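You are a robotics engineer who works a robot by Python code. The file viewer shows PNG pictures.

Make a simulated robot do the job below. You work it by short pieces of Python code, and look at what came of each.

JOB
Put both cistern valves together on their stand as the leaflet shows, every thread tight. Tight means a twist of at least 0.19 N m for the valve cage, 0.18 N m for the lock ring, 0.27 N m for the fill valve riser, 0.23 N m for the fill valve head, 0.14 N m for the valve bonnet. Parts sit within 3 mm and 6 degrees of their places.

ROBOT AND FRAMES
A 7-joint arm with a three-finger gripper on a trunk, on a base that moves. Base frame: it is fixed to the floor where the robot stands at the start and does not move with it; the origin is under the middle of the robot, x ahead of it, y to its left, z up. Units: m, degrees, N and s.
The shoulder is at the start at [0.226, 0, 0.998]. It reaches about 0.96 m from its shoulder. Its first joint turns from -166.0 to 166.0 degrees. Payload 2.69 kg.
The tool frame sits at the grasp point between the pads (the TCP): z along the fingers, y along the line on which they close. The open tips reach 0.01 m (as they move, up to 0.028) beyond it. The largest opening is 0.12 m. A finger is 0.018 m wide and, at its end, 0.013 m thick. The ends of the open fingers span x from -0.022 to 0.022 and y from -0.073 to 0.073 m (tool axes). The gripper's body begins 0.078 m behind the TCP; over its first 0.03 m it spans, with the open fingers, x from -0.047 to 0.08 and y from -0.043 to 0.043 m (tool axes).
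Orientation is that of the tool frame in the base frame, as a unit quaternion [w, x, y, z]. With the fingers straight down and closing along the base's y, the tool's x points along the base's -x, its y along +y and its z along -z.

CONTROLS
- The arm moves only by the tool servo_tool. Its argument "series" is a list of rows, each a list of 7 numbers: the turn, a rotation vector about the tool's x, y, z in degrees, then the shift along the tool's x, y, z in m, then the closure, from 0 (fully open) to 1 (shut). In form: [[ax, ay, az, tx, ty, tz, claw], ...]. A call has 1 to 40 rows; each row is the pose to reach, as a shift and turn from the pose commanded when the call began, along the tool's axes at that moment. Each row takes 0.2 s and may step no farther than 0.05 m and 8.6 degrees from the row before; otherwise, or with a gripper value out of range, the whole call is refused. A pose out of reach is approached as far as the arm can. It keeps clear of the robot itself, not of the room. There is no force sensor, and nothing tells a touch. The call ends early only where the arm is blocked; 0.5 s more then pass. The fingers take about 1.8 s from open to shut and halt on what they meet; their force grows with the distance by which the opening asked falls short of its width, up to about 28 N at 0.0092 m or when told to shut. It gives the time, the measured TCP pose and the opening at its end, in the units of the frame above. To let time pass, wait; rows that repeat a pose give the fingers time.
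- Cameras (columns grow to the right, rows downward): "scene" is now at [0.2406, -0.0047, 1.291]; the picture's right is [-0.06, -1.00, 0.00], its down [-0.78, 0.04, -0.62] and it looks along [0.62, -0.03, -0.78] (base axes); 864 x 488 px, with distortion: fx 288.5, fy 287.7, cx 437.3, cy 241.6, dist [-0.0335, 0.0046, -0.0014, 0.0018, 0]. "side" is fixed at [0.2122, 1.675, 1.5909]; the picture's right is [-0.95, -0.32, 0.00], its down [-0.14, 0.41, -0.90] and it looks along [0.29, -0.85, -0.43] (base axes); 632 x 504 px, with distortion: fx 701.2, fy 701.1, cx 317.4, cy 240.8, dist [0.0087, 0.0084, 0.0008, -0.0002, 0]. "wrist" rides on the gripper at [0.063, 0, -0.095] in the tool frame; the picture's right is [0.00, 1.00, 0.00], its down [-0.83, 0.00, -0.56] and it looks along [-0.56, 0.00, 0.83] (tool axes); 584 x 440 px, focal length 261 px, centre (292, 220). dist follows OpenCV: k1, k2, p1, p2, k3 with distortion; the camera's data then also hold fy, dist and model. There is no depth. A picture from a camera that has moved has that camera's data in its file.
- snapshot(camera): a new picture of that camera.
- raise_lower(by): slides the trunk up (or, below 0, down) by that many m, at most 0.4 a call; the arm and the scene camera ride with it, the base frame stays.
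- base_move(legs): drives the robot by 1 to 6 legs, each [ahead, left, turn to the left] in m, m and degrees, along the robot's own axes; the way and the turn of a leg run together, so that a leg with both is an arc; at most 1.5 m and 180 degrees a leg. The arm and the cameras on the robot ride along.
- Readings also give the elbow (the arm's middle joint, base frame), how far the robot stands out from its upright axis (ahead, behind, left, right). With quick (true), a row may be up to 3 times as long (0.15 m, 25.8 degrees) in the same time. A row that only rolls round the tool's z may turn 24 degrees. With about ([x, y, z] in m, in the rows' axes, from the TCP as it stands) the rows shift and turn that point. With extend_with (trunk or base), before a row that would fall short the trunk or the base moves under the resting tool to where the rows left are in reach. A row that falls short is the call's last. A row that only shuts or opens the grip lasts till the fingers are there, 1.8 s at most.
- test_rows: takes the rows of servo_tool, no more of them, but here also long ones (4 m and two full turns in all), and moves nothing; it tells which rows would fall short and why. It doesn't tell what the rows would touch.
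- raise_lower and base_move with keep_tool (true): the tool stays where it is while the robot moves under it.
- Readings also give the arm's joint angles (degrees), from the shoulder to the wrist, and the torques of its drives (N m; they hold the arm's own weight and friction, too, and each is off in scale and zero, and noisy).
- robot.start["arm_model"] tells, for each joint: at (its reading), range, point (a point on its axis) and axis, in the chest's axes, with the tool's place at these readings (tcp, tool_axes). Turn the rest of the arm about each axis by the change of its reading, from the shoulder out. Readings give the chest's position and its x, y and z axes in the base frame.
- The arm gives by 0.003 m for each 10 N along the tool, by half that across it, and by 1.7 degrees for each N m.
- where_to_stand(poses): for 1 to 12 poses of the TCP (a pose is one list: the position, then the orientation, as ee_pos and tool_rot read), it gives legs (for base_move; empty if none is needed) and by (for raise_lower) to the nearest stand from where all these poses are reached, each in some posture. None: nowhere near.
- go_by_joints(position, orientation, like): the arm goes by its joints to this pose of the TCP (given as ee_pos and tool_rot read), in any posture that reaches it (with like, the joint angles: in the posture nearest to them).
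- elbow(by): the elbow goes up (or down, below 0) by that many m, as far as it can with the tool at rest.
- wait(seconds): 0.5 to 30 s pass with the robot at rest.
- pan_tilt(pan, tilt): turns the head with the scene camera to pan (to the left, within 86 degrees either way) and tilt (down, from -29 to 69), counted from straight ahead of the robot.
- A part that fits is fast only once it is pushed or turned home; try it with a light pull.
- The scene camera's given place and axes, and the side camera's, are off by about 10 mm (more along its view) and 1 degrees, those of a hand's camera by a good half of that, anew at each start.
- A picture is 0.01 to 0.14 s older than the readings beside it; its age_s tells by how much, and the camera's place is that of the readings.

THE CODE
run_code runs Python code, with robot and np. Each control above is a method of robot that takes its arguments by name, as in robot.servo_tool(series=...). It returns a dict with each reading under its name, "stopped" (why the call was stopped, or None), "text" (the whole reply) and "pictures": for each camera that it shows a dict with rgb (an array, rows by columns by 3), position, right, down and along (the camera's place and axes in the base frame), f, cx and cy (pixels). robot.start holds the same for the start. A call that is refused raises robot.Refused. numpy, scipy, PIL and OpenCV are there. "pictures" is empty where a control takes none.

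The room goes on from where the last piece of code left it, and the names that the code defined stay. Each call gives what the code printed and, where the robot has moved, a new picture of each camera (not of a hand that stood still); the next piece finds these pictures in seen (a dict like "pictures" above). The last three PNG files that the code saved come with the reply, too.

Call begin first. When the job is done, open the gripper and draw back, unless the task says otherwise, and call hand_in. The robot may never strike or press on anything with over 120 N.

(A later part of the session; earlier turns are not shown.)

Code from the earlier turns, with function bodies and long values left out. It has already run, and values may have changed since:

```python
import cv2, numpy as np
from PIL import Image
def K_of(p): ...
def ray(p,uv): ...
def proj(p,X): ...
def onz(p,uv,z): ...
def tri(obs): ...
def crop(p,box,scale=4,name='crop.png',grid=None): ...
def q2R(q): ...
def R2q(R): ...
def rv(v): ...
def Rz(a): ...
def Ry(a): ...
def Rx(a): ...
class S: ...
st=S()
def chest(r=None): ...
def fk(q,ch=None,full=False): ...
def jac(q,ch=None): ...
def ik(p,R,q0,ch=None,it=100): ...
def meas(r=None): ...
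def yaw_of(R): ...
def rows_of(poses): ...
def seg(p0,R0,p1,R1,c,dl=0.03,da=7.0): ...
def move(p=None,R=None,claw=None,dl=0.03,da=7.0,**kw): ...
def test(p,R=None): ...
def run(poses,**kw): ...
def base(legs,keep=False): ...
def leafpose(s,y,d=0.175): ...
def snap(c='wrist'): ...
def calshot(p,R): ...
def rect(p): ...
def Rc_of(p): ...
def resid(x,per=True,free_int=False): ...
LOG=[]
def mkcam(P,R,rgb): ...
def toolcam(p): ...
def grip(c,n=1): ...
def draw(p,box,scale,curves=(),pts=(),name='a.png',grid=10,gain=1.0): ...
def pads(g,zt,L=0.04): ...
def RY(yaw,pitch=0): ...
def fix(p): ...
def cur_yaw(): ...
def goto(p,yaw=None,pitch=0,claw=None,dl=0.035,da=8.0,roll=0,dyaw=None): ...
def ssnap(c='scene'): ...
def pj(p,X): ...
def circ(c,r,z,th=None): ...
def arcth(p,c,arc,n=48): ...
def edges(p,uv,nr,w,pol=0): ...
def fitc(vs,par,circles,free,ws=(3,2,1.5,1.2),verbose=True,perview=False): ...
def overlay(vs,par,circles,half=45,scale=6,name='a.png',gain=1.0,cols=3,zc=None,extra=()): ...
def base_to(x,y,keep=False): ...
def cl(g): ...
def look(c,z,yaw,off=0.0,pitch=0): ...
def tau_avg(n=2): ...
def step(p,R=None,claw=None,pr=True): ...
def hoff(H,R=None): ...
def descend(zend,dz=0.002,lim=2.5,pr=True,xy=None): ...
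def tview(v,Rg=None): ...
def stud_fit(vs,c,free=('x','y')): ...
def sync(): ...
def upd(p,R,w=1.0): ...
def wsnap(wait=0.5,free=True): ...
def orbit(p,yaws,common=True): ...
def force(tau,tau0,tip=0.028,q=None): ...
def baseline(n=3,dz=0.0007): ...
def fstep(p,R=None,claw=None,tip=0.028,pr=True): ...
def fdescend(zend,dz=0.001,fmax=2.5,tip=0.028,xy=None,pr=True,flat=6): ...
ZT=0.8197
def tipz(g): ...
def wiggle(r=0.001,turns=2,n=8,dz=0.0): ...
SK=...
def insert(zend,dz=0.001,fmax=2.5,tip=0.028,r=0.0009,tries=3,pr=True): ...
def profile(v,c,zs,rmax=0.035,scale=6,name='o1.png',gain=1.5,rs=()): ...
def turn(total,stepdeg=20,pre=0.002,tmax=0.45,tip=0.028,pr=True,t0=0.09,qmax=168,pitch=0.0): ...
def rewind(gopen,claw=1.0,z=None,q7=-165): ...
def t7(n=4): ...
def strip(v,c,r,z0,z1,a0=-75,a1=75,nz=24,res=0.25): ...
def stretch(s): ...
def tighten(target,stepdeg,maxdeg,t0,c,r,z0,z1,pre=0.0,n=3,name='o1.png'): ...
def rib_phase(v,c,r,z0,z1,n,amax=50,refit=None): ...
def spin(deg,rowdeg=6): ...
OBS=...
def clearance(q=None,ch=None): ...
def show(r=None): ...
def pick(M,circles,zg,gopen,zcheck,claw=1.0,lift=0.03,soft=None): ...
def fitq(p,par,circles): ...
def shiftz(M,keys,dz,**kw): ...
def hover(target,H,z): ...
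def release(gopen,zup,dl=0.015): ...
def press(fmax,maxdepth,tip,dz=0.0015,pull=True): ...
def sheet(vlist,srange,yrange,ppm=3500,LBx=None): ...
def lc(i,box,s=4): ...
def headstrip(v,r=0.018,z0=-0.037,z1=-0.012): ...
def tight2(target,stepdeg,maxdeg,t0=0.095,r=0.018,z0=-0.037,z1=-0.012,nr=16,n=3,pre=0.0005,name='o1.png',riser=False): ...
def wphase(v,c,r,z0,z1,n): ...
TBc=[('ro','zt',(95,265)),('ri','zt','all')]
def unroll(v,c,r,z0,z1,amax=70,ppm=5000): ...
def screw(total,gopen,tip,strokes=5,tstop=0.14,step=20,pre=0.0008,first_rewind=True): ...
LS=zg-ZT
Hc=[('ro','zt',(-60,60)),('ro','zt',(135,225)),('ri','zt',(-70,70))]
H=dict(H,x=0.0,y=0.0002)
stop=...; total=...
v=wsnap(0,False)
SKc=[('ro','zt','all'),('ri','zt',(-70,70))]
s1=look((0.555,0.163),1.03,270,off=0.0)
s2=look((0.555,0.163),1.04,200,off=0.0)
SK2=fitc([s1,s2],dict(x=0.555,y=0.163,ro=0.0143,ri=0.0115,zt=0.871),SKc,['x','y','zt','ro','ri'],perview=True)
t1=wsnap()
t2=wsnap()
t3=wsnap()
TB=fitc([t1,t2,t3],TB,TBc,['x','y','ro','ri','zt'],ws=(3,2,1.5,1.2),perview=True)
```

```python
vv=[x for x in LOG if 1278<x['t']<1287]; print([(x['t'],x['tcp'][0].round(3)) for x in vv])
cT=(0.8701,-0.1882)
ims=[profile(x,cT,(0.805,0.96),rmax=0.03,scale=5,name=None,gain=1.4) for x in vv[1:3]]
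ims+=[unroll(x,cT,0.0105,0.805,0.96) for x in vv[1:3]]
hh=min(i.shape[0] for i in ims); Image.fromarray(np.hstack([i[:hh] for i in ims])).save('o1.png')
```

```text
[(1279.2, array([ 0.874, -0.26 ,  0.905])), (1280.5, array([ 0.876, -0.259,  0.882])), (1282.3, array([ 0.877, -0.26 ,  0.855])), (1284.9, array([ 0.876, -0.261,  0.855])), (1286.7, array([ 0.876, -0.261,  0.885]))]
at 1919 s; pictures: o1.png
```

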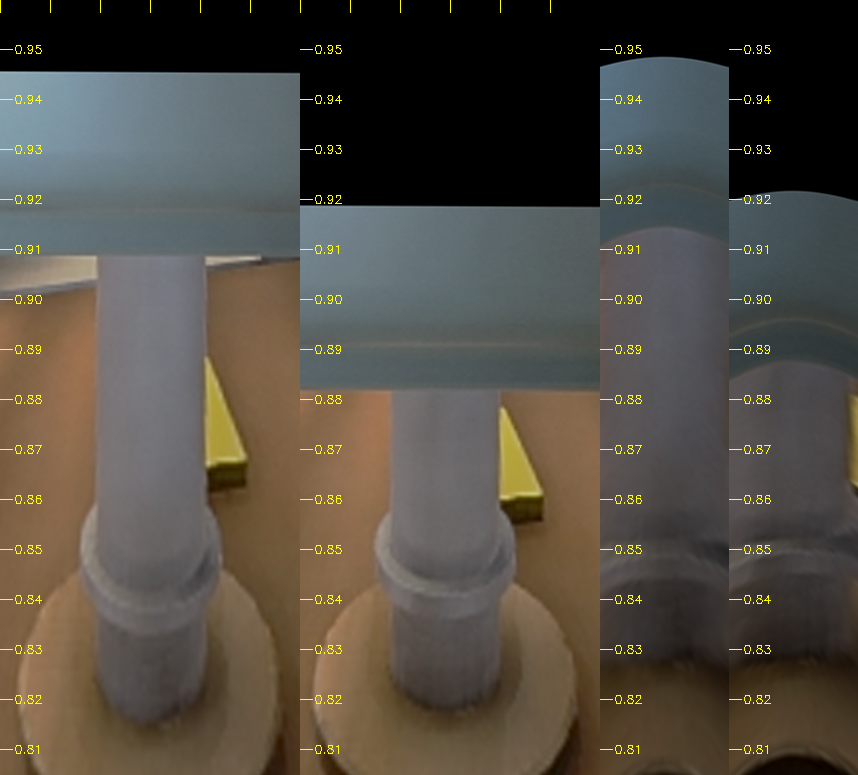

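```python
goto([0.86,-0.1875,1.05],94); base_to(0.06,-0.45); goto([0.87,-0.1885,1.05],94); goto([0.87,-0.1885,1.01],94); t4=wsnap(); show()
TB=fitc([t4],TB,TBc,['x','y'])
HL=fitc([t4],dict(x=TB['x'],y=TB['y'],r=0.026,z=0.826),[('r','z',(-120,120))],['x','y','r'])
FLg=fitc([t4],dict(x=TB['x'],y=TB['y'],r=0.0135,z=0.851),[('r','z',(-100,100))],['x','y'])
zg=0.915+tipz(0.021); zc0=zg
zg,v,vg=pick(TB,TBc,zg,0.04,0.99,soft=0.019,lift=0.0)
zg=(zg+zc0)/2; LS=zg-0.8265; print('LS',LS); show()
st.tau0=np.mean([robot.wait(seconds=0.5)['joint torques'] for k in range(2)],0)
for dz in (0.002,0.003,0.005,0.01):
    F,d=fstep(st.p+[0,0,dz],tip=LS)
    if np.linalg.norm(F)>6: break
va=wsnap(0,False)
Image.fromarray(np.hstack([crop(x,(230,90,350,270),3,None,10) for x in (v,vg,va)])).save('o1.png')
```

```text
base [0.0606, -0.4534, -0.4] None
t 1924.7 pos [ 0.8684 -0.1879  1.0116] yaw 93.9 gap 0.0394 q [-53.2, 107.5, 84.4, 54.9, 78.4, 104.4, 82.0] elbow [0.5222, -0.197, 1.1491] clear (0.118, 'fill')
{'x': 0.87, 'y': -0.1889, 'ro': 0.0105, 'ri': 0.0081, 'zt': 0.9583} n 71 med px 0.10 
{'x': 0.8699, 'y': -0.1885, 'r': 0.0252, 'z': 0.826} n 33 med px 0.23 
{'x': 0.8698, 'y': -0.1891, 'r': 0.0135, 'z': 0.851} n 27 med px 0.18 
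check offset mm [0.3 1. ] edge score 1.00 gap 0.0394
at grip height: part - tcp mm [0.1 1.1] edge score 0.41
gripped at z 0.9442 gap 0.0213
LS 0.1176730136419688
t 1931.2 pos [ 0.872  -0.186   0.9435] yaw 93.8 gap 0.0213 q [-55.6, 102.4, 86.6, 61.0, 80.6, 98.8, 79.6] elbow [0.5152, -0.1775, 1.1189] clear (0.087, 'fill')
cmd [ 0.8706 -0.1869  0.9462] z 0.9472 d [-0.2  0.5  1. ] F [0.2 0.  0.1] rot [-0.1 -0.1 -0.1] gap 0.0213 t7 0.11
cmd [ 0.8706 -0.1869  0.9492] z 0.9501 d [0.4 0.6 0.9] F [ 0.2  0.1 -0.2] rot [-0.1 -0.1 -0.1] gap 0.0213 t7 0.12
cmd [ 0.8706 -0.1869  0.9542] z 0.9548 d [1.5 0.8 0.6] F [0.2 0.2 0.1] rot [-0. -0.  0.] gap 0.0213 t7 0.13
cmd [ 0.8706 -0.1869  0.9642] z 0.9644 d [0.2 1.8 0.2] F [0.1 0.1 0. ] rot [-0.2 -0.   0. ] gap 0.0213 t7 0.11
at 1935 s; pictures: scene, wrist, side, o1.png
```

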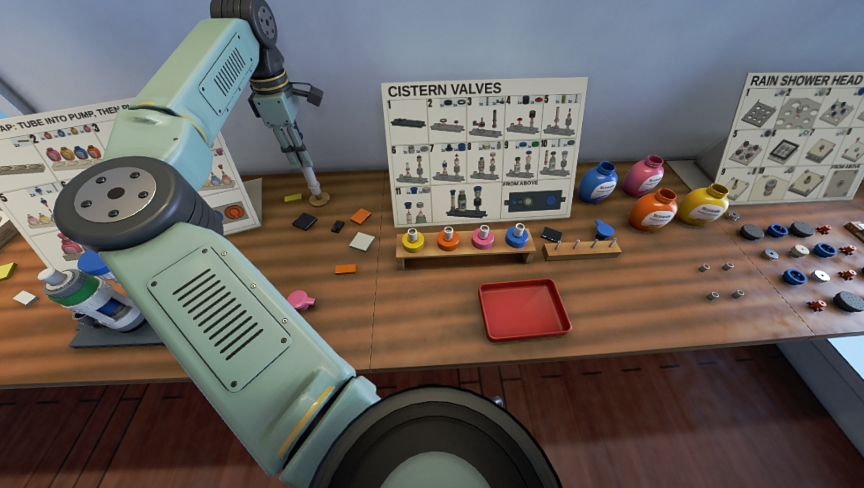

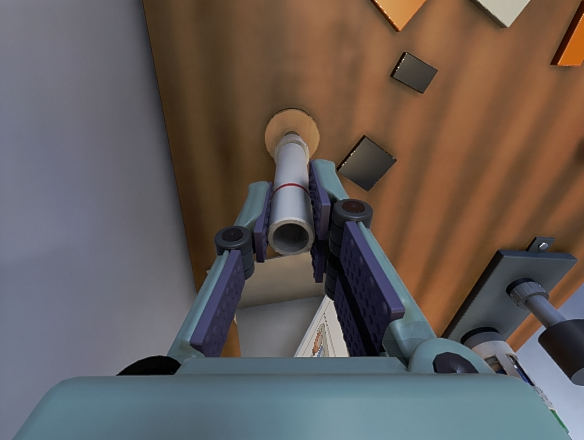

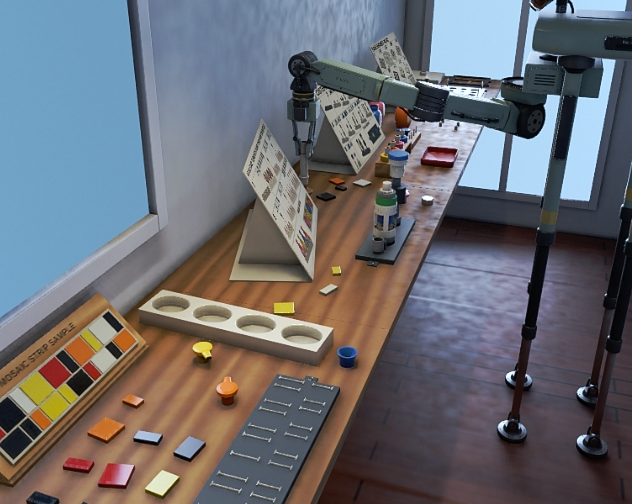

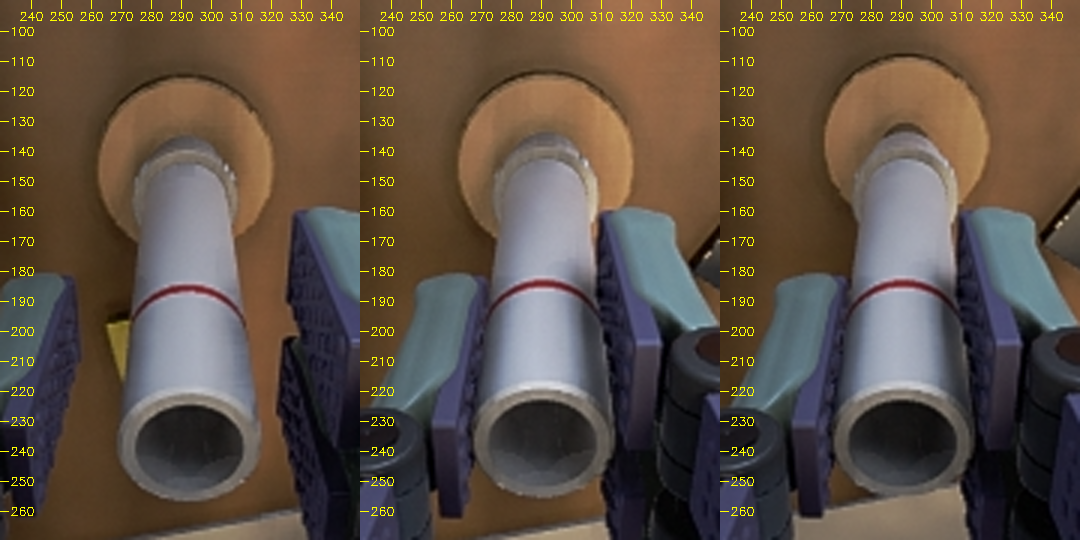

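```python
for k in range(7):
    F,d=fstep(st.p+[0,0,0.015],tip=LS)
    if np.linalg.norm(F)>5: print('force'); break
va=wsnap(); show()
HL2=fitc([va],HL,[('r','z',(-120,120))],['x','y'])
Ht=fitc([tview(va)],dict(TB,x=0,y=0,zt=0.958-zg),[('ro','zt',(100,260)),('ri','zt','all')],['x','y'],ws=(3,2,1.5))
Hf=fitc([tview(va)],dict(x=0,y=0,r=0.0135,z=0.851-zg),[('r','z',(-80,80))],['x','y'],ws=(3,2,1.5))
Hb=fitc([tview(va)],dict(x=0,y=0,r=0.0103,z=-LS+0.001),[('r','z',(-50,50))],['x','y'],ws=(2,1.5))
tv_=tview(va)
draw(tv_,(245,95,335,265),5,[circ((Ht['x'],Ht['y']),0.0105,Ht['zt']),circ((Hf['x'],Hf['y']),0.0135,Hf['z'],arcth(tv_,(0,0),(-100,100),40)),circ((Hb['x'],Hb['y']),0.0103,Hb['z'],arcth(tv_,(0,0),(-70,70),80))],name='o1.png'); None
```

```text
cmd [ 0.8706 -0.1869  0.9792] z 0.9810 d [1.2 0.1 1.8] F [-0.1 -0.6  0.9] rot [-0.2 -0.   0. ] gap 0.0213 t7 0.08
cmd [ 0.8706 -0.1869  0.9942] z 0.9952 d [ 1.1 -0.4  1. ] F [-0.  -0.3  0.4] rot [-0. -0.  0.] gap 0.0213 t7 0.09
cmd [ 0.8706 -0.1869  1.0092] z 1.0099 d [0.5 0.1 0.7] F [ 0.3 -0.2  0.7] rot [-0. -0.  0.] gap 0.0213 t7 0.08
cmd [ 0.8706 -0.1869  1.0242] z 1.0244 d [1.  0.  0.2] F [-0.1 -0.6  0.3] rot [-0.1 -0.1 -0.1] gap 0.0213 t7 0.07
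cmd [ 0.8706 -0.1869  1.0392] z 1.0398 d [-0.9  0.2  0.6] F [ 0.4 -0.3  0.2] rot [-0.1 -0.1 -0.1] gap 0.0213 t7 0.14
cmd [ 0.8706 -0.1869  1.0542] z 1.0555 d [ 1.5 -0.7  1.3] F [ 0.  -0.8  2.2] rot [-0.1 -0.1 -0.1] gap 0.0213 t7 0.14
cmd [ 0.8706 -0.1869  1.0692] z 1.0699 d [1.1 1.1 0.7] F [ 0.3 -1.2  1. ] rot [-0.1 -0.1 -0.1] gap 0.0213 t7 0.06
t 1943.8 pos [ 0.8717 -0.1857  1.0698] yaw 93.8 gap 0.0213 q [-48.2, 112.1, 84.1, 44.2, 78.0, 109.6, 86.8] elbow [0.5326, -0.2259, 1.1768] clear (0.156, 'fill')
{'x': 0.8694, 'y': -0.1877, 'r': 0.0252, 'z': 0.826} n 32 med px 0.14 
{'x': -0.0016, 'y': 0.0, 'ro': 0.0105, 'ri': 0.0081, 'zt': np.float64(0.0138)} n 70 med px 0.13 
{'x': -0.0008, 'y': 0.0005, 'r': 0.0135, 'z': np.float64(-0.0932)} n 22 med px 0.39 
{'x': -0.0015, 'y': 0.0013, 'r': 0.0103, 'z': np.float64(-0.1167)} n 14 med px 0.11
at 1944 s; pictures: scene, wrist, side, o1.png
```

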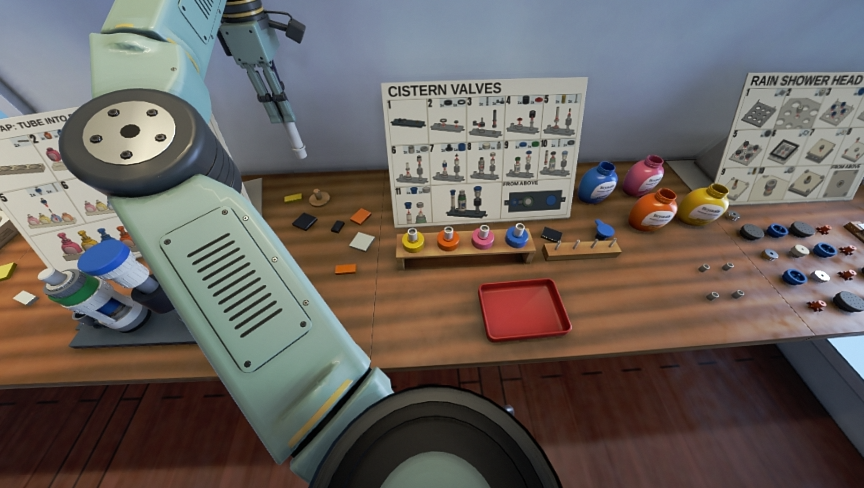

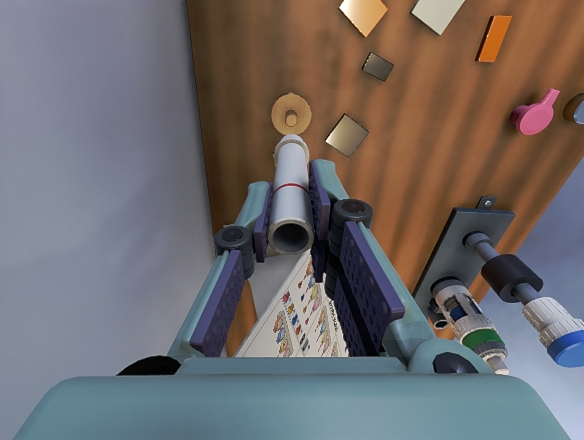

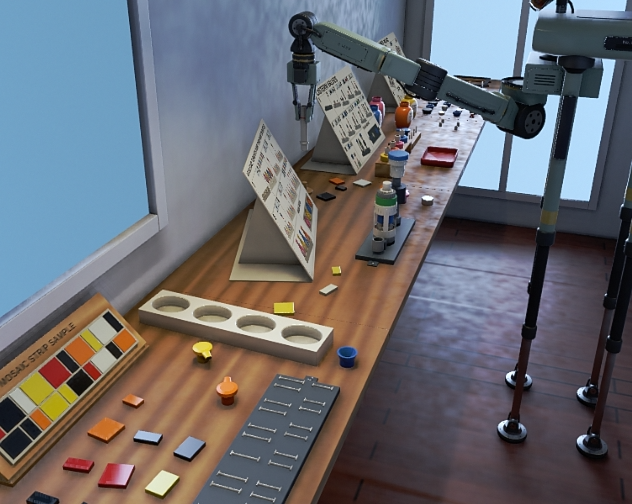

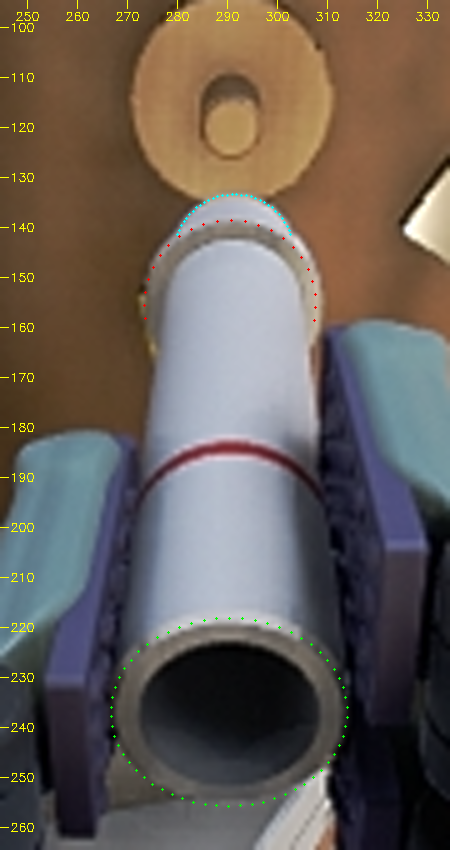

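```python
OBS.pop('tube',None)
H=dict(x=-0.001,y=0.0011)
goto([0.72,-0.22,1.09],94); goto([0.47,-0.24,1.10],94); goto(st.p,dyaw=166); show()
base_to(0.02,-0.02); show()
goto([0.46,0.215,1.10],260); goto([0.555,0.21,1.10],270); show()
goto([0.555,0.18,1.04],270); show()
s1=wsnap(); Image.fromarray(s1['rgb']).save('o2.png')
goto([0.555,0.20,1.04],180); s2=look((0.555,0.1633),1.03,180,off=0.03); show()
K2=fitc([s2],SK2,SKc,['x','y'])
overlay([s2],K2,SKc,half=35,scale=7,name='o1.png',gain=1.4); None
```

```text
t 1949.5 pos [ 0.4697 -0.2411  1.0992] yaw -99.8 gap 0.0213 q [-117.6, 109.6, 46.5, 122.8, 47.3, 111.3, -101.7] elbow [0.1565, -0.1448, 1.1834] clear (0.292, 'fill')
base [0.0153, -0.0105, 1.1] None
t 1953.3 pos [0.4214 0.2068 1.0988] yaw -99.3 gap 0.0213 q [-117.6, 109.5, 46.4, 122.9, 47.2, 111.3, -101.5] elbow [0.1042, 0.2972, 1.1804] clear (0.209, 'fill')
t 1955.3 pos [0.5542 0.2097 1.1036] yaw -90.2 gap 0.0213 q [-93.5, 111.7, 57.8, 106.9, 57.8, 111.8, -115.2] elbow [0.2466, 0.3207, 1.1902] clear (0.21, 'fill')
t 1956.2 pos [0.5549 0.1783 1.0421] yaw -90.0 gap 0.0213 q [-93.8, 108.5, 61.8, 117.0, 59.8, 105.0, -121.1] elbow [0.242, 0.3295, 1.1657] clear (0.21, 'fill')
t 1960.7 pos [0.5233 0.1627 1.0303] yaw -179.9 gap 0.0213 q [-97.8, 108.0, 59.8, 123.6, 57.5, 103.3, -33.9] elbow [0.2208, 0.3289, 1.168] clear (0.211, 'fill')
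{'x': 0.5555, 'y': 0.1631, 'ro': 0.0146, 'ri': 0.0124, 'zt': 0.8689} n 67 med px 0.08
at 1961 s; pictures: scene, wrist, side, o2.png, o1.png
```

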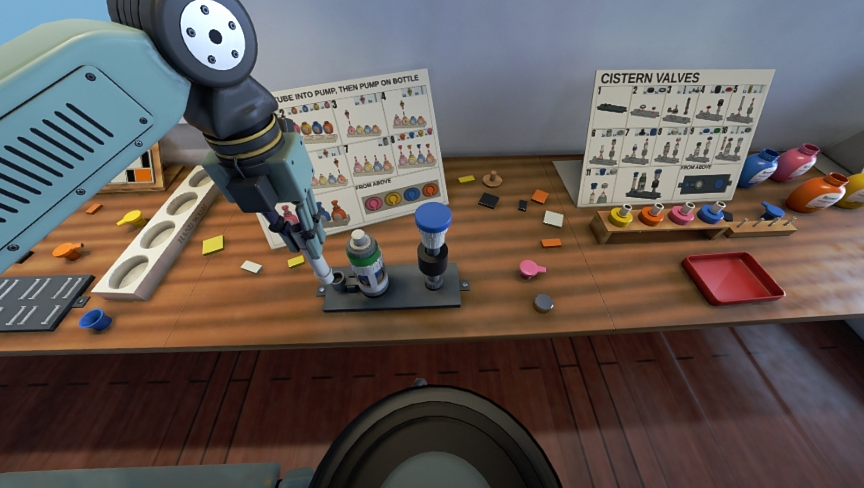

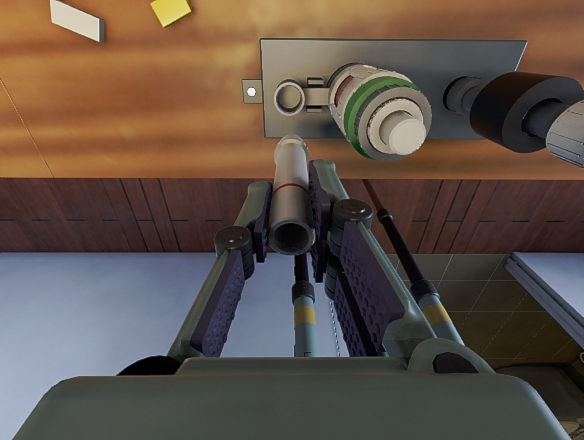

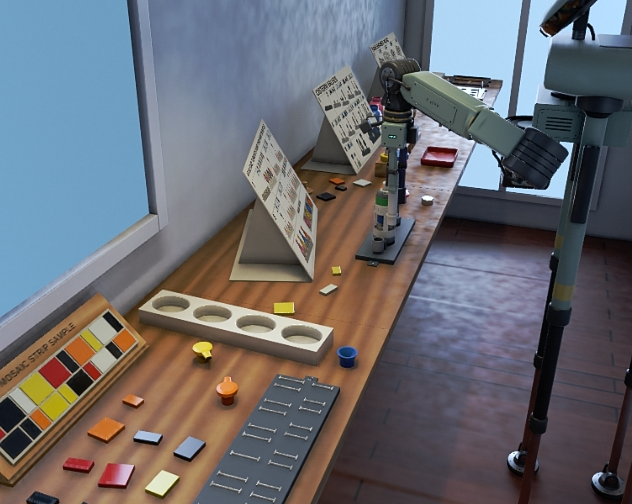

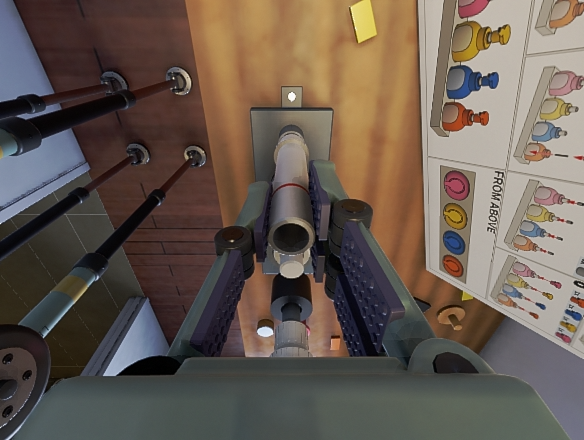

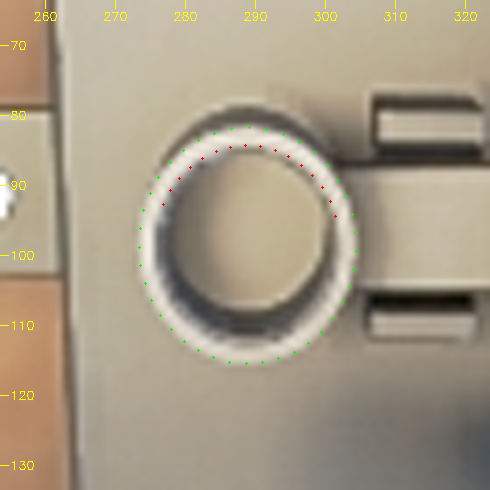

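```python
c=np.array([0.5553,0.1632])
goto([0.535,0.18,1.04],180); goto(st.p,dyaw=90)
v3=hover(c,H,1.02); v4=hover(c,H,0.870+LS+0.005); show()
baseline()
ok=insert(0.870+LS-0.008,dz=0.001,fmax=2.5,tip=LS,tries=2); print(ok)
if ok: ok=fdescend(0.870+LS-0.026,dz=0.002,fmax=5,tip=LS)
print('tube bottom',st.r['ee_pos'][2]-LS)
v=wsnap(0,False); Image.fromarray(np.hstack([crop(x,(250,95,330,200),5,None,10) for x in (v3,v4,v)])).save('o1.png')
```

```text
hover: held at [0.5549 0.1628] target [0.5553 0.1632]
hover: held at [0.5555 0.1634] target [0.5553 0.1632]
t 1967.2 pos [0.5533 0.1635 0.9927] yaw -89.9 gap 0.0213 q [-95.9, 111.3, 68.7, 123.3, 60.8, 94.9, -121.9] elbow [0.2342, 0.3244, 1.1801] clear (0.183, 'flush')
cmd [0.5543 0.1623 0.9917] z 0.9914 d [-1.3 -0.7 -0.3] F [-0.4 -0.   0. ] rot [0.2 0.  0.1] gap 0.0213 t7 0.08
cmd [0.5543 0.1623 0.9907] z 0.9912 d [ 0.3 -0.7  0.5] F [-0.4 -0.   0.7] rot [0.2 0.  0.1] gap 0.0213 t7 0.09
cmd [0.5543 0.1623 0.9897] z 0.9896 d [-0.7  0.7 -0.1] F [-0.3 -0.   0.4] rot [0.2 0.  0.1] gap 0.0213 t7 0.06
cmd [0.5543 0.1623 0.9887] z 0.9892 d [ 0.1 -0.6  0.5] F [-0.4 -0.  -0.1] rot [0.2 0.  0.1] gap 0.0213 t7 0.08
cmd [0.5543 0.1623 0.9877] z 0.9878 d [-1.2  0.7  0.1] F [-0.3  0.1  0.1] rot [0.2 0.  0.1] gap 0.0213 t7 0.07
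cmd [0.5543 0.1623 0.9867] z 0.9878 d [-1.2  0.7  1.1] F [-0.   0.1  0. ] rot [0.2 0.  0.1] gap 0.0213 t7 0.09
cmd [0.5543 0.1623 0.9857] z 0.9860 d [-1.1 -0.5  0.3] F [-0.3  0.1  0.3] rot [0.2 0.  0.1] gap 0.0213 t7 0.1
cmd [0.5543 0.1623 0.9847] z 0.9846 d [-1.6 -0.1 -0.1] F [-0.3  0.1 -0. ] rot [0.2 0.  0.1] gap 0.0213 t7 0.09
cmd [0.5543 0.1623 0.9837] z 0.9840 d [-1.1  0.4  0.3] F [-0.4 -0.1  0.6] rot [0.2 0.  0.1] gap 0.0213 t7 0.05
cmd [0.5543 0.1623 0.9827] z 0.9835 d [-1.   0.9  0.8] F [ 0.2  0.2 -0.7] rot [0.2 0.  0.1] gap 0.0213 t7 0.11
cmd [0.5543 0.1623 0.9817] z 0.9818 d [-1.3 -0.1  0.1] F [ 0.1 -0.2 -1. ] rot [0.2 0.  0.1] gap 0.0213 t7 0.1
cmd [0.5543 0.1623 0.9807] z 0.9807 d [ 0.2  0.4 -0. ] F [-0.4  0.2  0.4] rot [0.2 0.  0.1] gap 0.0213 t7 0.08
cmd [0.5543 0.1623 0.9797] z 0.9799 d [0.3 0.  0.2] F [-0.4  0.1  0.8] rot [0.2 0.  0.1] gap 0.0213 t7 0.06
cmd [0.5543 0.1623 0.9797] z 0.9799 d [0.2 0.  0.2] F [-0.1  0.1  0.3] rot [0.2 0.  0.1] gap 0.0213 t7 0.12
True
cmd [0.5543 0.1623 0.9777] z 0.9769 d [-0.5  0.6 -0.8] F [-0.4 -0.1  0.5] rot [0.2 0.  0.1] gap 0.0213 t7 0.07
cmd [0.5543 0.1623 0.9757] z 0.9751 d [-0.7  0.9 -0.6] F [-0.3  0.1 -0.1] rot [0.2 0.  0.1] gap 0.0213 t7 0.1
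cmd [0.5543 0.1623 0.9737] z 0.9728 d [-0.1  0.3 -0.9] F [-0.4  0.1 -0.1] rot [0.2 0.  0.1] gap 0.0213 t7 0.1
cmd [0.5543 0.1623 0.9717] z 0.9719 d [-0.6  0.3  0.2] F [-0.3  0.1  0.2] rot [0.2 0.  0.1] gap 0.0213 t7 0.1
cmd [0.5543 0.1623 0.9697] z 0.9694 d [-0.8  0.3 -0.3] F [-0.3  0.1 -0.5] rot [0.2 0.  0.1] gap 0.0213 t7 0.09
cmd [0.5543 0.1623 0.9677] z 0.9681 d [-1.   0.3  0.4] F [-0.3  0.2  0.1] rot [0.2 0.  0.1] gap 0.0213 t7 0.12
cmd [0.5543 0.1623 0.9657] z 0.9676 d [-1.2  0.5  1.9] F [2.  0.3 2. ] rot [ 0.1 -0.1  0.1] gap 0.0213 t7 0.1
cmd [0.5543 0.1623 0.9637] z 0.9676 d [-1.2  0.6  3.9] F [1.8 0.2 6. ] rot [ 0.1 -0.2  0. ] gap 0.0213 t7 0.09
force stop at z 0.9676 [1.8 0.2 6. ]
tube bottom 0.8499269863580312
at 1981 s; pictures: scene, wrist, side, o1.png
```

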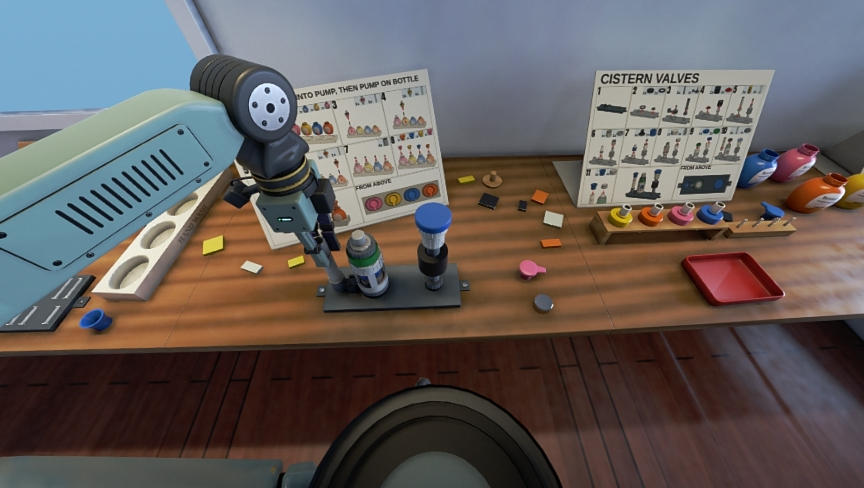

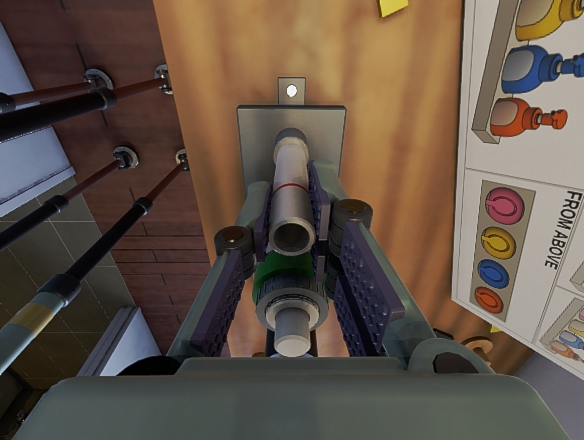

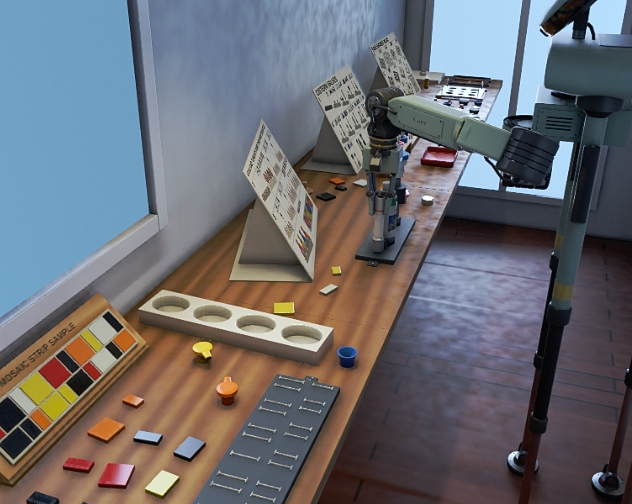

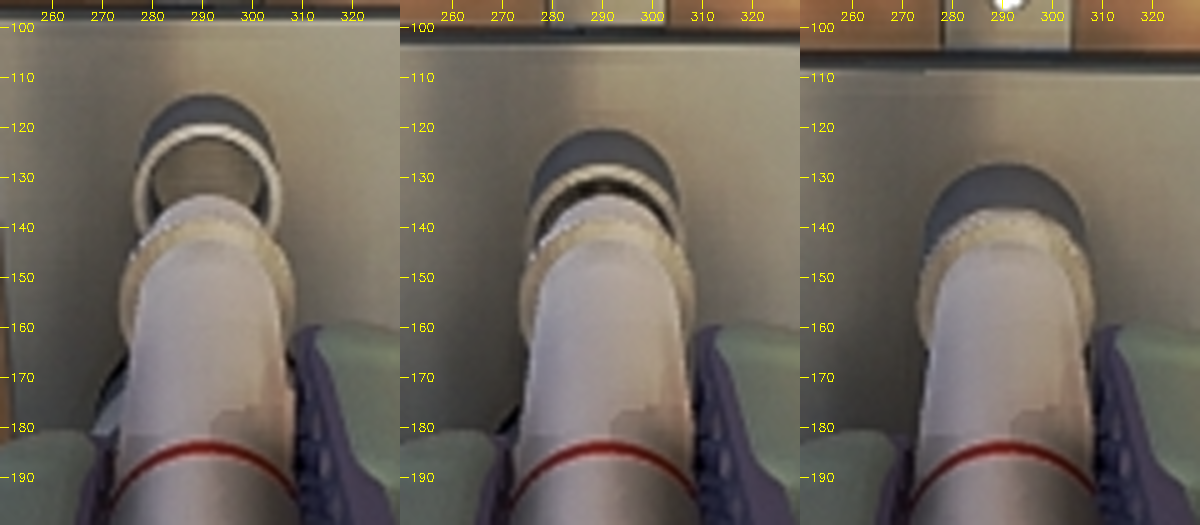

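```python
def seat(tip,f=13,depth=0.009):
    z0=st.r['ee_pos'][2]; fdescend(z0-depth,dz=0.002,fmax=f,tip=tip,flat=12)
    # back off until the force is about zero, then pull in half-millimetre steps
    F=force(st.r['joint torques'],st.tau0,tip); move(st.p+[0,0,max(0,F[2]-4)/2.2e3],dl=0.003)
    for k in range(10):
        F,d=fstep(st.p+[0,0,0.0006],tip=tip)
        if F[2]<-2.2 or d[2]<-1.5 or st.r['ee_pos'][2]>z0+0.002: break
    held=F[2]<-2.2; print('holds a light pull:',held)
    fdescend(z0-depth,dz=0.002,fmax=f,tip=tip,flat=12)
    F=force(st.r['joint torques'],st.tau0,tip); move(st.p+[0,0,max(0,F[2]-3)/2.0e3],dl=0.003); print('left with',force(st.r['joint torques'],st.tau0,tip).round(1),st.r['ee_pos'][2])
    return held
move(st.p+[0.0004,0,0])
seat(LS)
grip(cl(0.038)); move([st.p[0],st.p[1]+0.0005,1.05],dl=0.012); v=wsnap()
TB2=fitc([v],dict(TB,x=c[0],y=c[1],zt=0.9815),TBc,['x','y']); overlay([v],TB2,TBc,half=45,scale=6,name='o1.png',zc=0.95); None
```

```text
cmd [0.5547 0.1623 0.9617] z 0.9666 d [-1.9  1.2  4.9] F [1.5 0.4 9.5] rot [ 0.1 -0.4  0. ] gap 0.0213 t7 0.04
cmd [0.5547 0.1623 0.9597] z 0.9665 d [-1.8  1.   6.8] F [ 0.4  1.7 12.7] rot [ 0.2 -0.5  0. ] gap 0.0213 t7 0.03
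cmd [0.5547 0.1623 0.9577] z 0.9660 d [-0.4  0.   8.3] F [ 1.8  2.6 13.5] rot [ 0.4 -0.4  0.2] gap 0.0213 t7 0.1
force stop at z 0.9660 [ 1.8  2.6 13.5]
cmd [0.5547 0.1623 0.9626] z 0.9660 d [-0.2  0.2  3.4] F [1.3 0.1 2. ] rot [ 0.3 -0.4  0. ] gap 0.0213 t7 0.14
cmd [0.5547 0.1623 0.9632] z 0.9660 d [-0.3  0.2  2.8] F [ 1.9 -0.2  3. ] rot [ 0.3 -0.4  0. ] gap 0.0213 t7 0.07
cmd [0.5547 0.1623 0.9638] z 0.9660 d [-0.4  0.2  2.2] F [ 2.8 -0.1 -0.4] rot [ 0.3 -0.4  0. ] gap 0.0213 t7 0.1
cmd [0.5547 0.1623 0.9644] z 0.9660 d [-0.1 -0.1  1.6] F [1.5 1.4 0.2] rot [ 0.3 -0.2  0. ] gap 0.0213 t7 0.06
cmd [0.5547 0.1623 0.965 ] z 0.9660 d [-0.3  0.   1. ] F [ 2.3  0.9 -1.1] rot [ 0.2 -0.3  0. ] gap 0.0213 t7 0.13
cmd [0.5547 0.1623 0.9656] z 0.9661 d [-0.3  0.1  0.5] F [ 2.   0.3 -2.3] rot [ 0.2 -0.3  0. ] gap 0.0213 t7 0.13
holds a light pull: True
cmd [0.5547 0.1623 0.9636] z 0.9660 d [-0.1  0.1  2.4] F [0.7 0.4 0.7] rot [ 0.3 -0.2  0. ] gap 0.0213 t7 0.07
cmd [0.5547 0.1623 0.9616] z 0.9659 d [-0.2  0.1  4.3] F [0.2 0.4 6.6] rot [ 0.3 -0.2  0. ] gap 0.0213 t7 0.11
cmd [0.5547 0.1623 0.9596] z 0.9659 d [0.  0.1 6.3] F [-1.3  0.8  9.5] rot [ 0.2 -0.2  0. ] gap 0.0213 t7 0.08
cmd [0.5547 0.1623 0.9576] z 0.9659 d [-0.1  0.1  8.3] F [-0.6  0.8 14. ] rot [ 0.2 -0.2  0. ] gap 0.0213 t7 0.09
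force stop at z 0.9659 [-0.6  0.8 14. ]
left with [-1.6  2.4  3. ] 0.9659
{'x': 0.5554, 'y': 0.1653, 'ro': 0.0105, 'ri': 0.0081, 'zt': 0.9815} n 71 med px 0.20
at 1991 s; pictures: scene, wrist, side, o1.png
```

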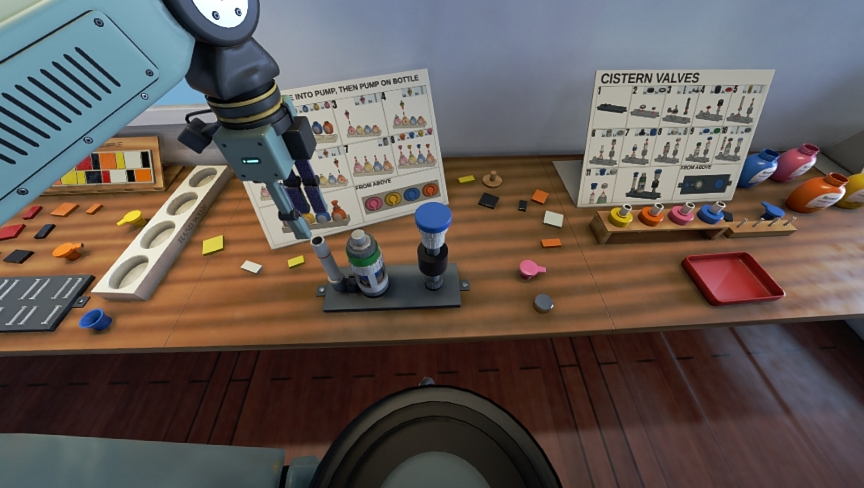

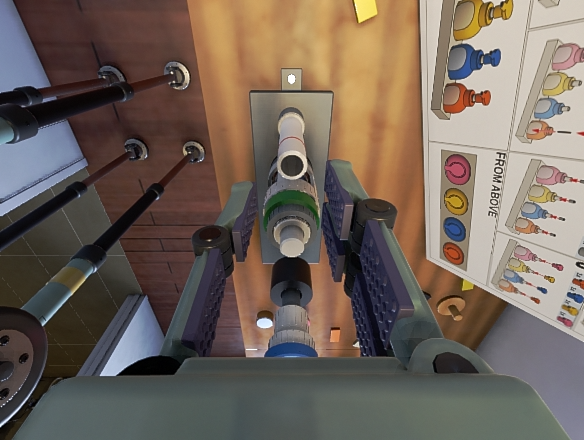

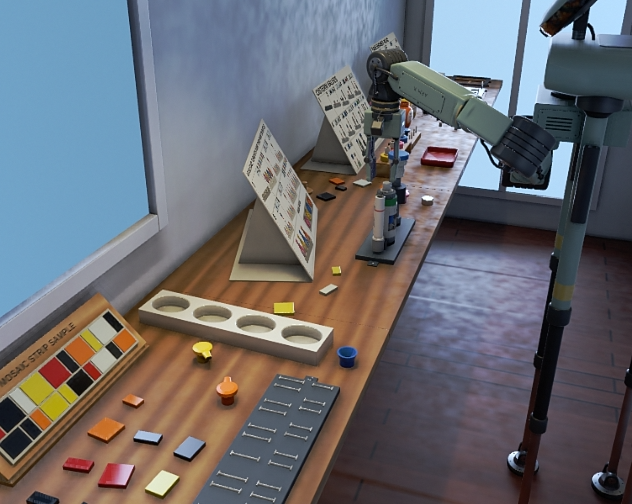

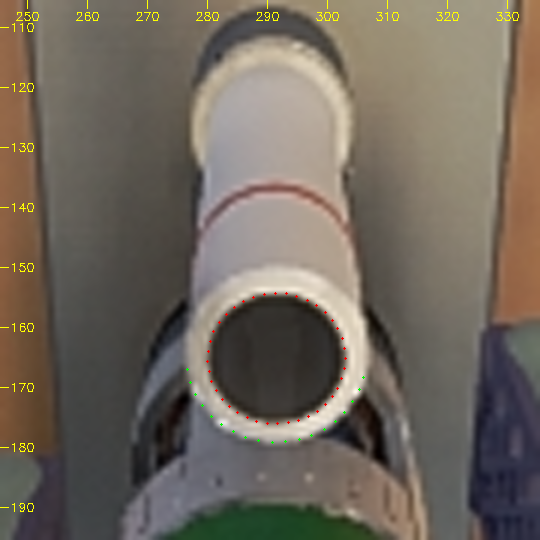

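```python
vs=orbit([0.5553,0.164,1.05],[270,180,90])
TB2=fitc(vs,TB2,TBc,['x','y','zt'],ws=(3,2,1.5,1.2),perview=True); overlay(vs,TB2,TBc,half=45,scale=4,name='o2.png',zc=0.95)
OBS['over']=((0.5553,0.1635),0.012,0.984)
goto([0.54,0.18,1.09],0,claw=cl(0.056)); base_to(0.0,0.50); show()
goto([0.498,0.613,1.0],0); show()
vs=orbit([0.498,0.613,0.915],[0,70,140]); show()
Image.fromarray(np.hstack([crop(v,(240,115,340,215),4,None,10) for v in vs])).save('o1.png')
```

```text
{'x': 0.5546, 'y': 0.1633, 'ro': 0.0105, 'ri': 0.0081, 'zt': 0.9797} n 220 med px 0.11 [[-0.0, 0.2, 0.1], [0.4, -0.0, -0.1], [-0.2, -0.1, -0.0]]
base [0.0065, 0.4977, -0.7] None
t 2006.0 pos [0.5397 0.6725 1.0894] yaw -1.5 gap 0.056 q [-93.5, 108.9, 55.2, 113.3, 56.5, 111.3, 148.3] elbow [0.2472, 0.8291, 1.1714] clear (0.376, 'over')
t 2007.3 pos [0.4972 0.6127 1.0031] yaw 0.0 gap 0.056 q [-96.4, 104.5, 58.1, 133.1, 57.1, 101.9, 134.9] elbow [0.23, 0.8374, 1.1465] clear (0.376, 'over')
t 2014.0 pos [0.4986 0.6136 0.9179] yaw 140.1 gap 0.056 q [-100.7, 108.9, 73.1, 140.2, 65.2, 85.9, -2.3] elbow [0.2093, 0.8296, 1.167] clear (0.376, 'over')
at 2014 s; pictures: scene, wrist, side, o2.png, o1.png
```

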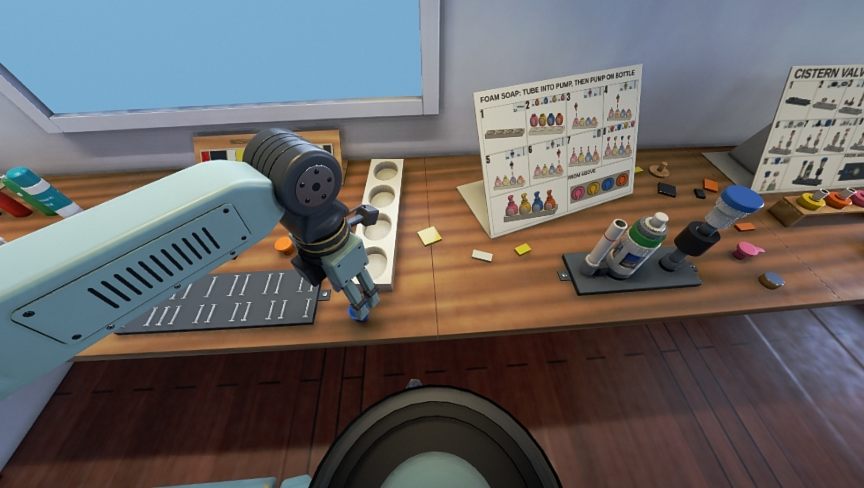

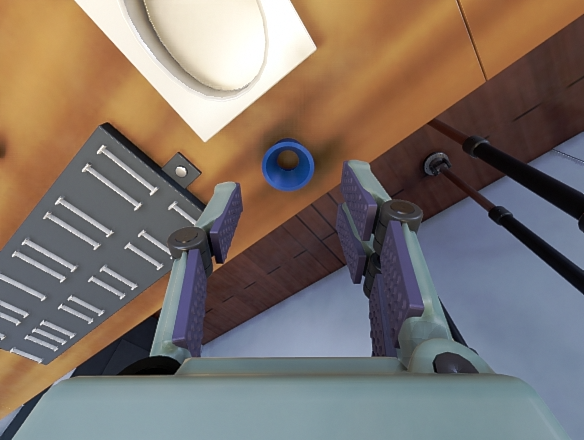

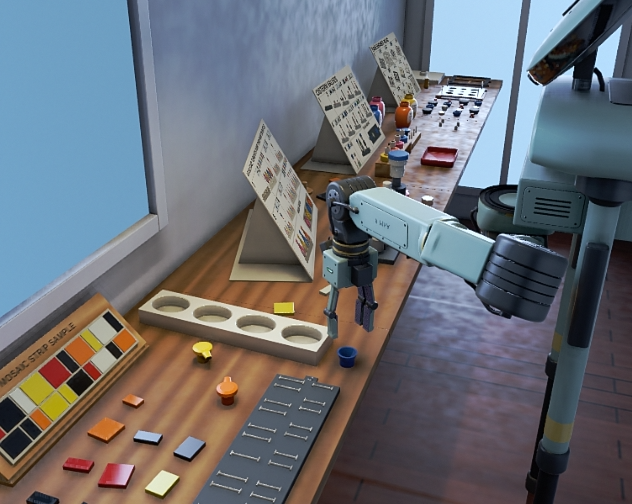

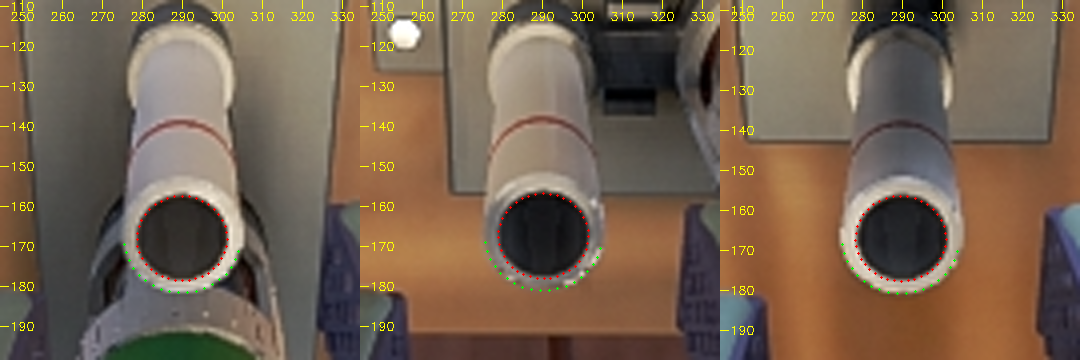

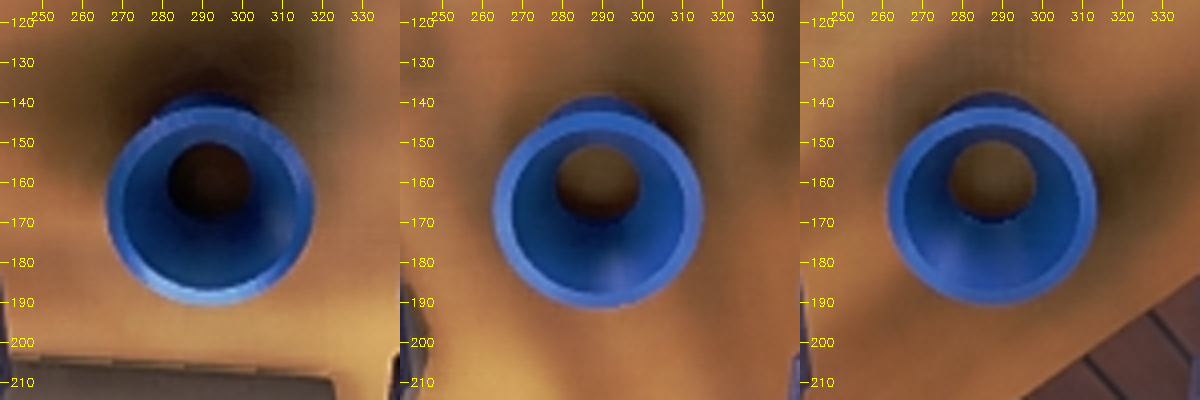

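```python
X,e=tri([(vs[0],(292,165.7)),(vs[1],(288.8,166.8)),(vs[2],(287.5,165.7))]);print(X,e)
FN=dict(x=X[0],y=X[1],ro=0.019,ri=0.016,zt=0.847,rb=0.014,rh=0.008,zh=0.83)
FNc=[('ro','zt',(50,310)),('ri','zt','all')]
FN=fitc(vs,FN,FNc,['x','y','ro','ri','zt'],ws=(2,1.5,1.2),perview=True)
FN=fitc(vs,FN,[('rb',ZT,(-45,45)),('rh','zh','all')],['rb','rh','zh'],ws=(2,1.5,1.2))
overlay(vs,FN,FNc+[('rb',ZT,(-45,45)),('rh','zh','all')],half=40,scale=5,name='o1.png')
goto(st.p,90); v=look((FN['x'],FN['y']),0.915,90,off=-0.06); move([st.p[0],st.p[1],0.875],dl=0.01); v=wsnap(); show()
profile(v,(FN['x'],FN['y']),(0.80,0.875),rmax=0.03,scale=9,name='o2.png',gain=1.6); None
```

```text
[0.4985 0.6137 0.8414] [array([-0.1,  0.3]), array([0.7, 0.2]), array([ 0.1, -0.5])]
{'x': 0.4984, 'y': 0.6137, 'ro': 0.0191, 'ri': 0.0159, 'zt': 0.8447, 'rb': 0.014, 'rh': 0.008, 'zh': 0.83} n 255 med px 0.09 [[-0.1, 0.0, -0.1], [0.3, -0.4, -0.0], [-0.1, 0.2, 0.2]]
{'x': 0.4984, 'y': 0.6137, 'ro': 0.0191, 'ri': 0.0159, 'zt': 0.8447, 'rb': 0.0143, 'rh': 0.008, 'zh': 0.8299} n 175 med px 0.28 
t 2019.3 pos [0.4995 0.5538 0.8767] yaw 90.3 gap 0.056 q [-89.0, 101.4, 77.4, 145.7, 73.3, 87.5, 31.3] elbow [0.2814, 0.845, 1.1164] clear (0.348, 'over')
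at 2019 s; pictures: scene, wrist, side, o1.png, o2.png
```

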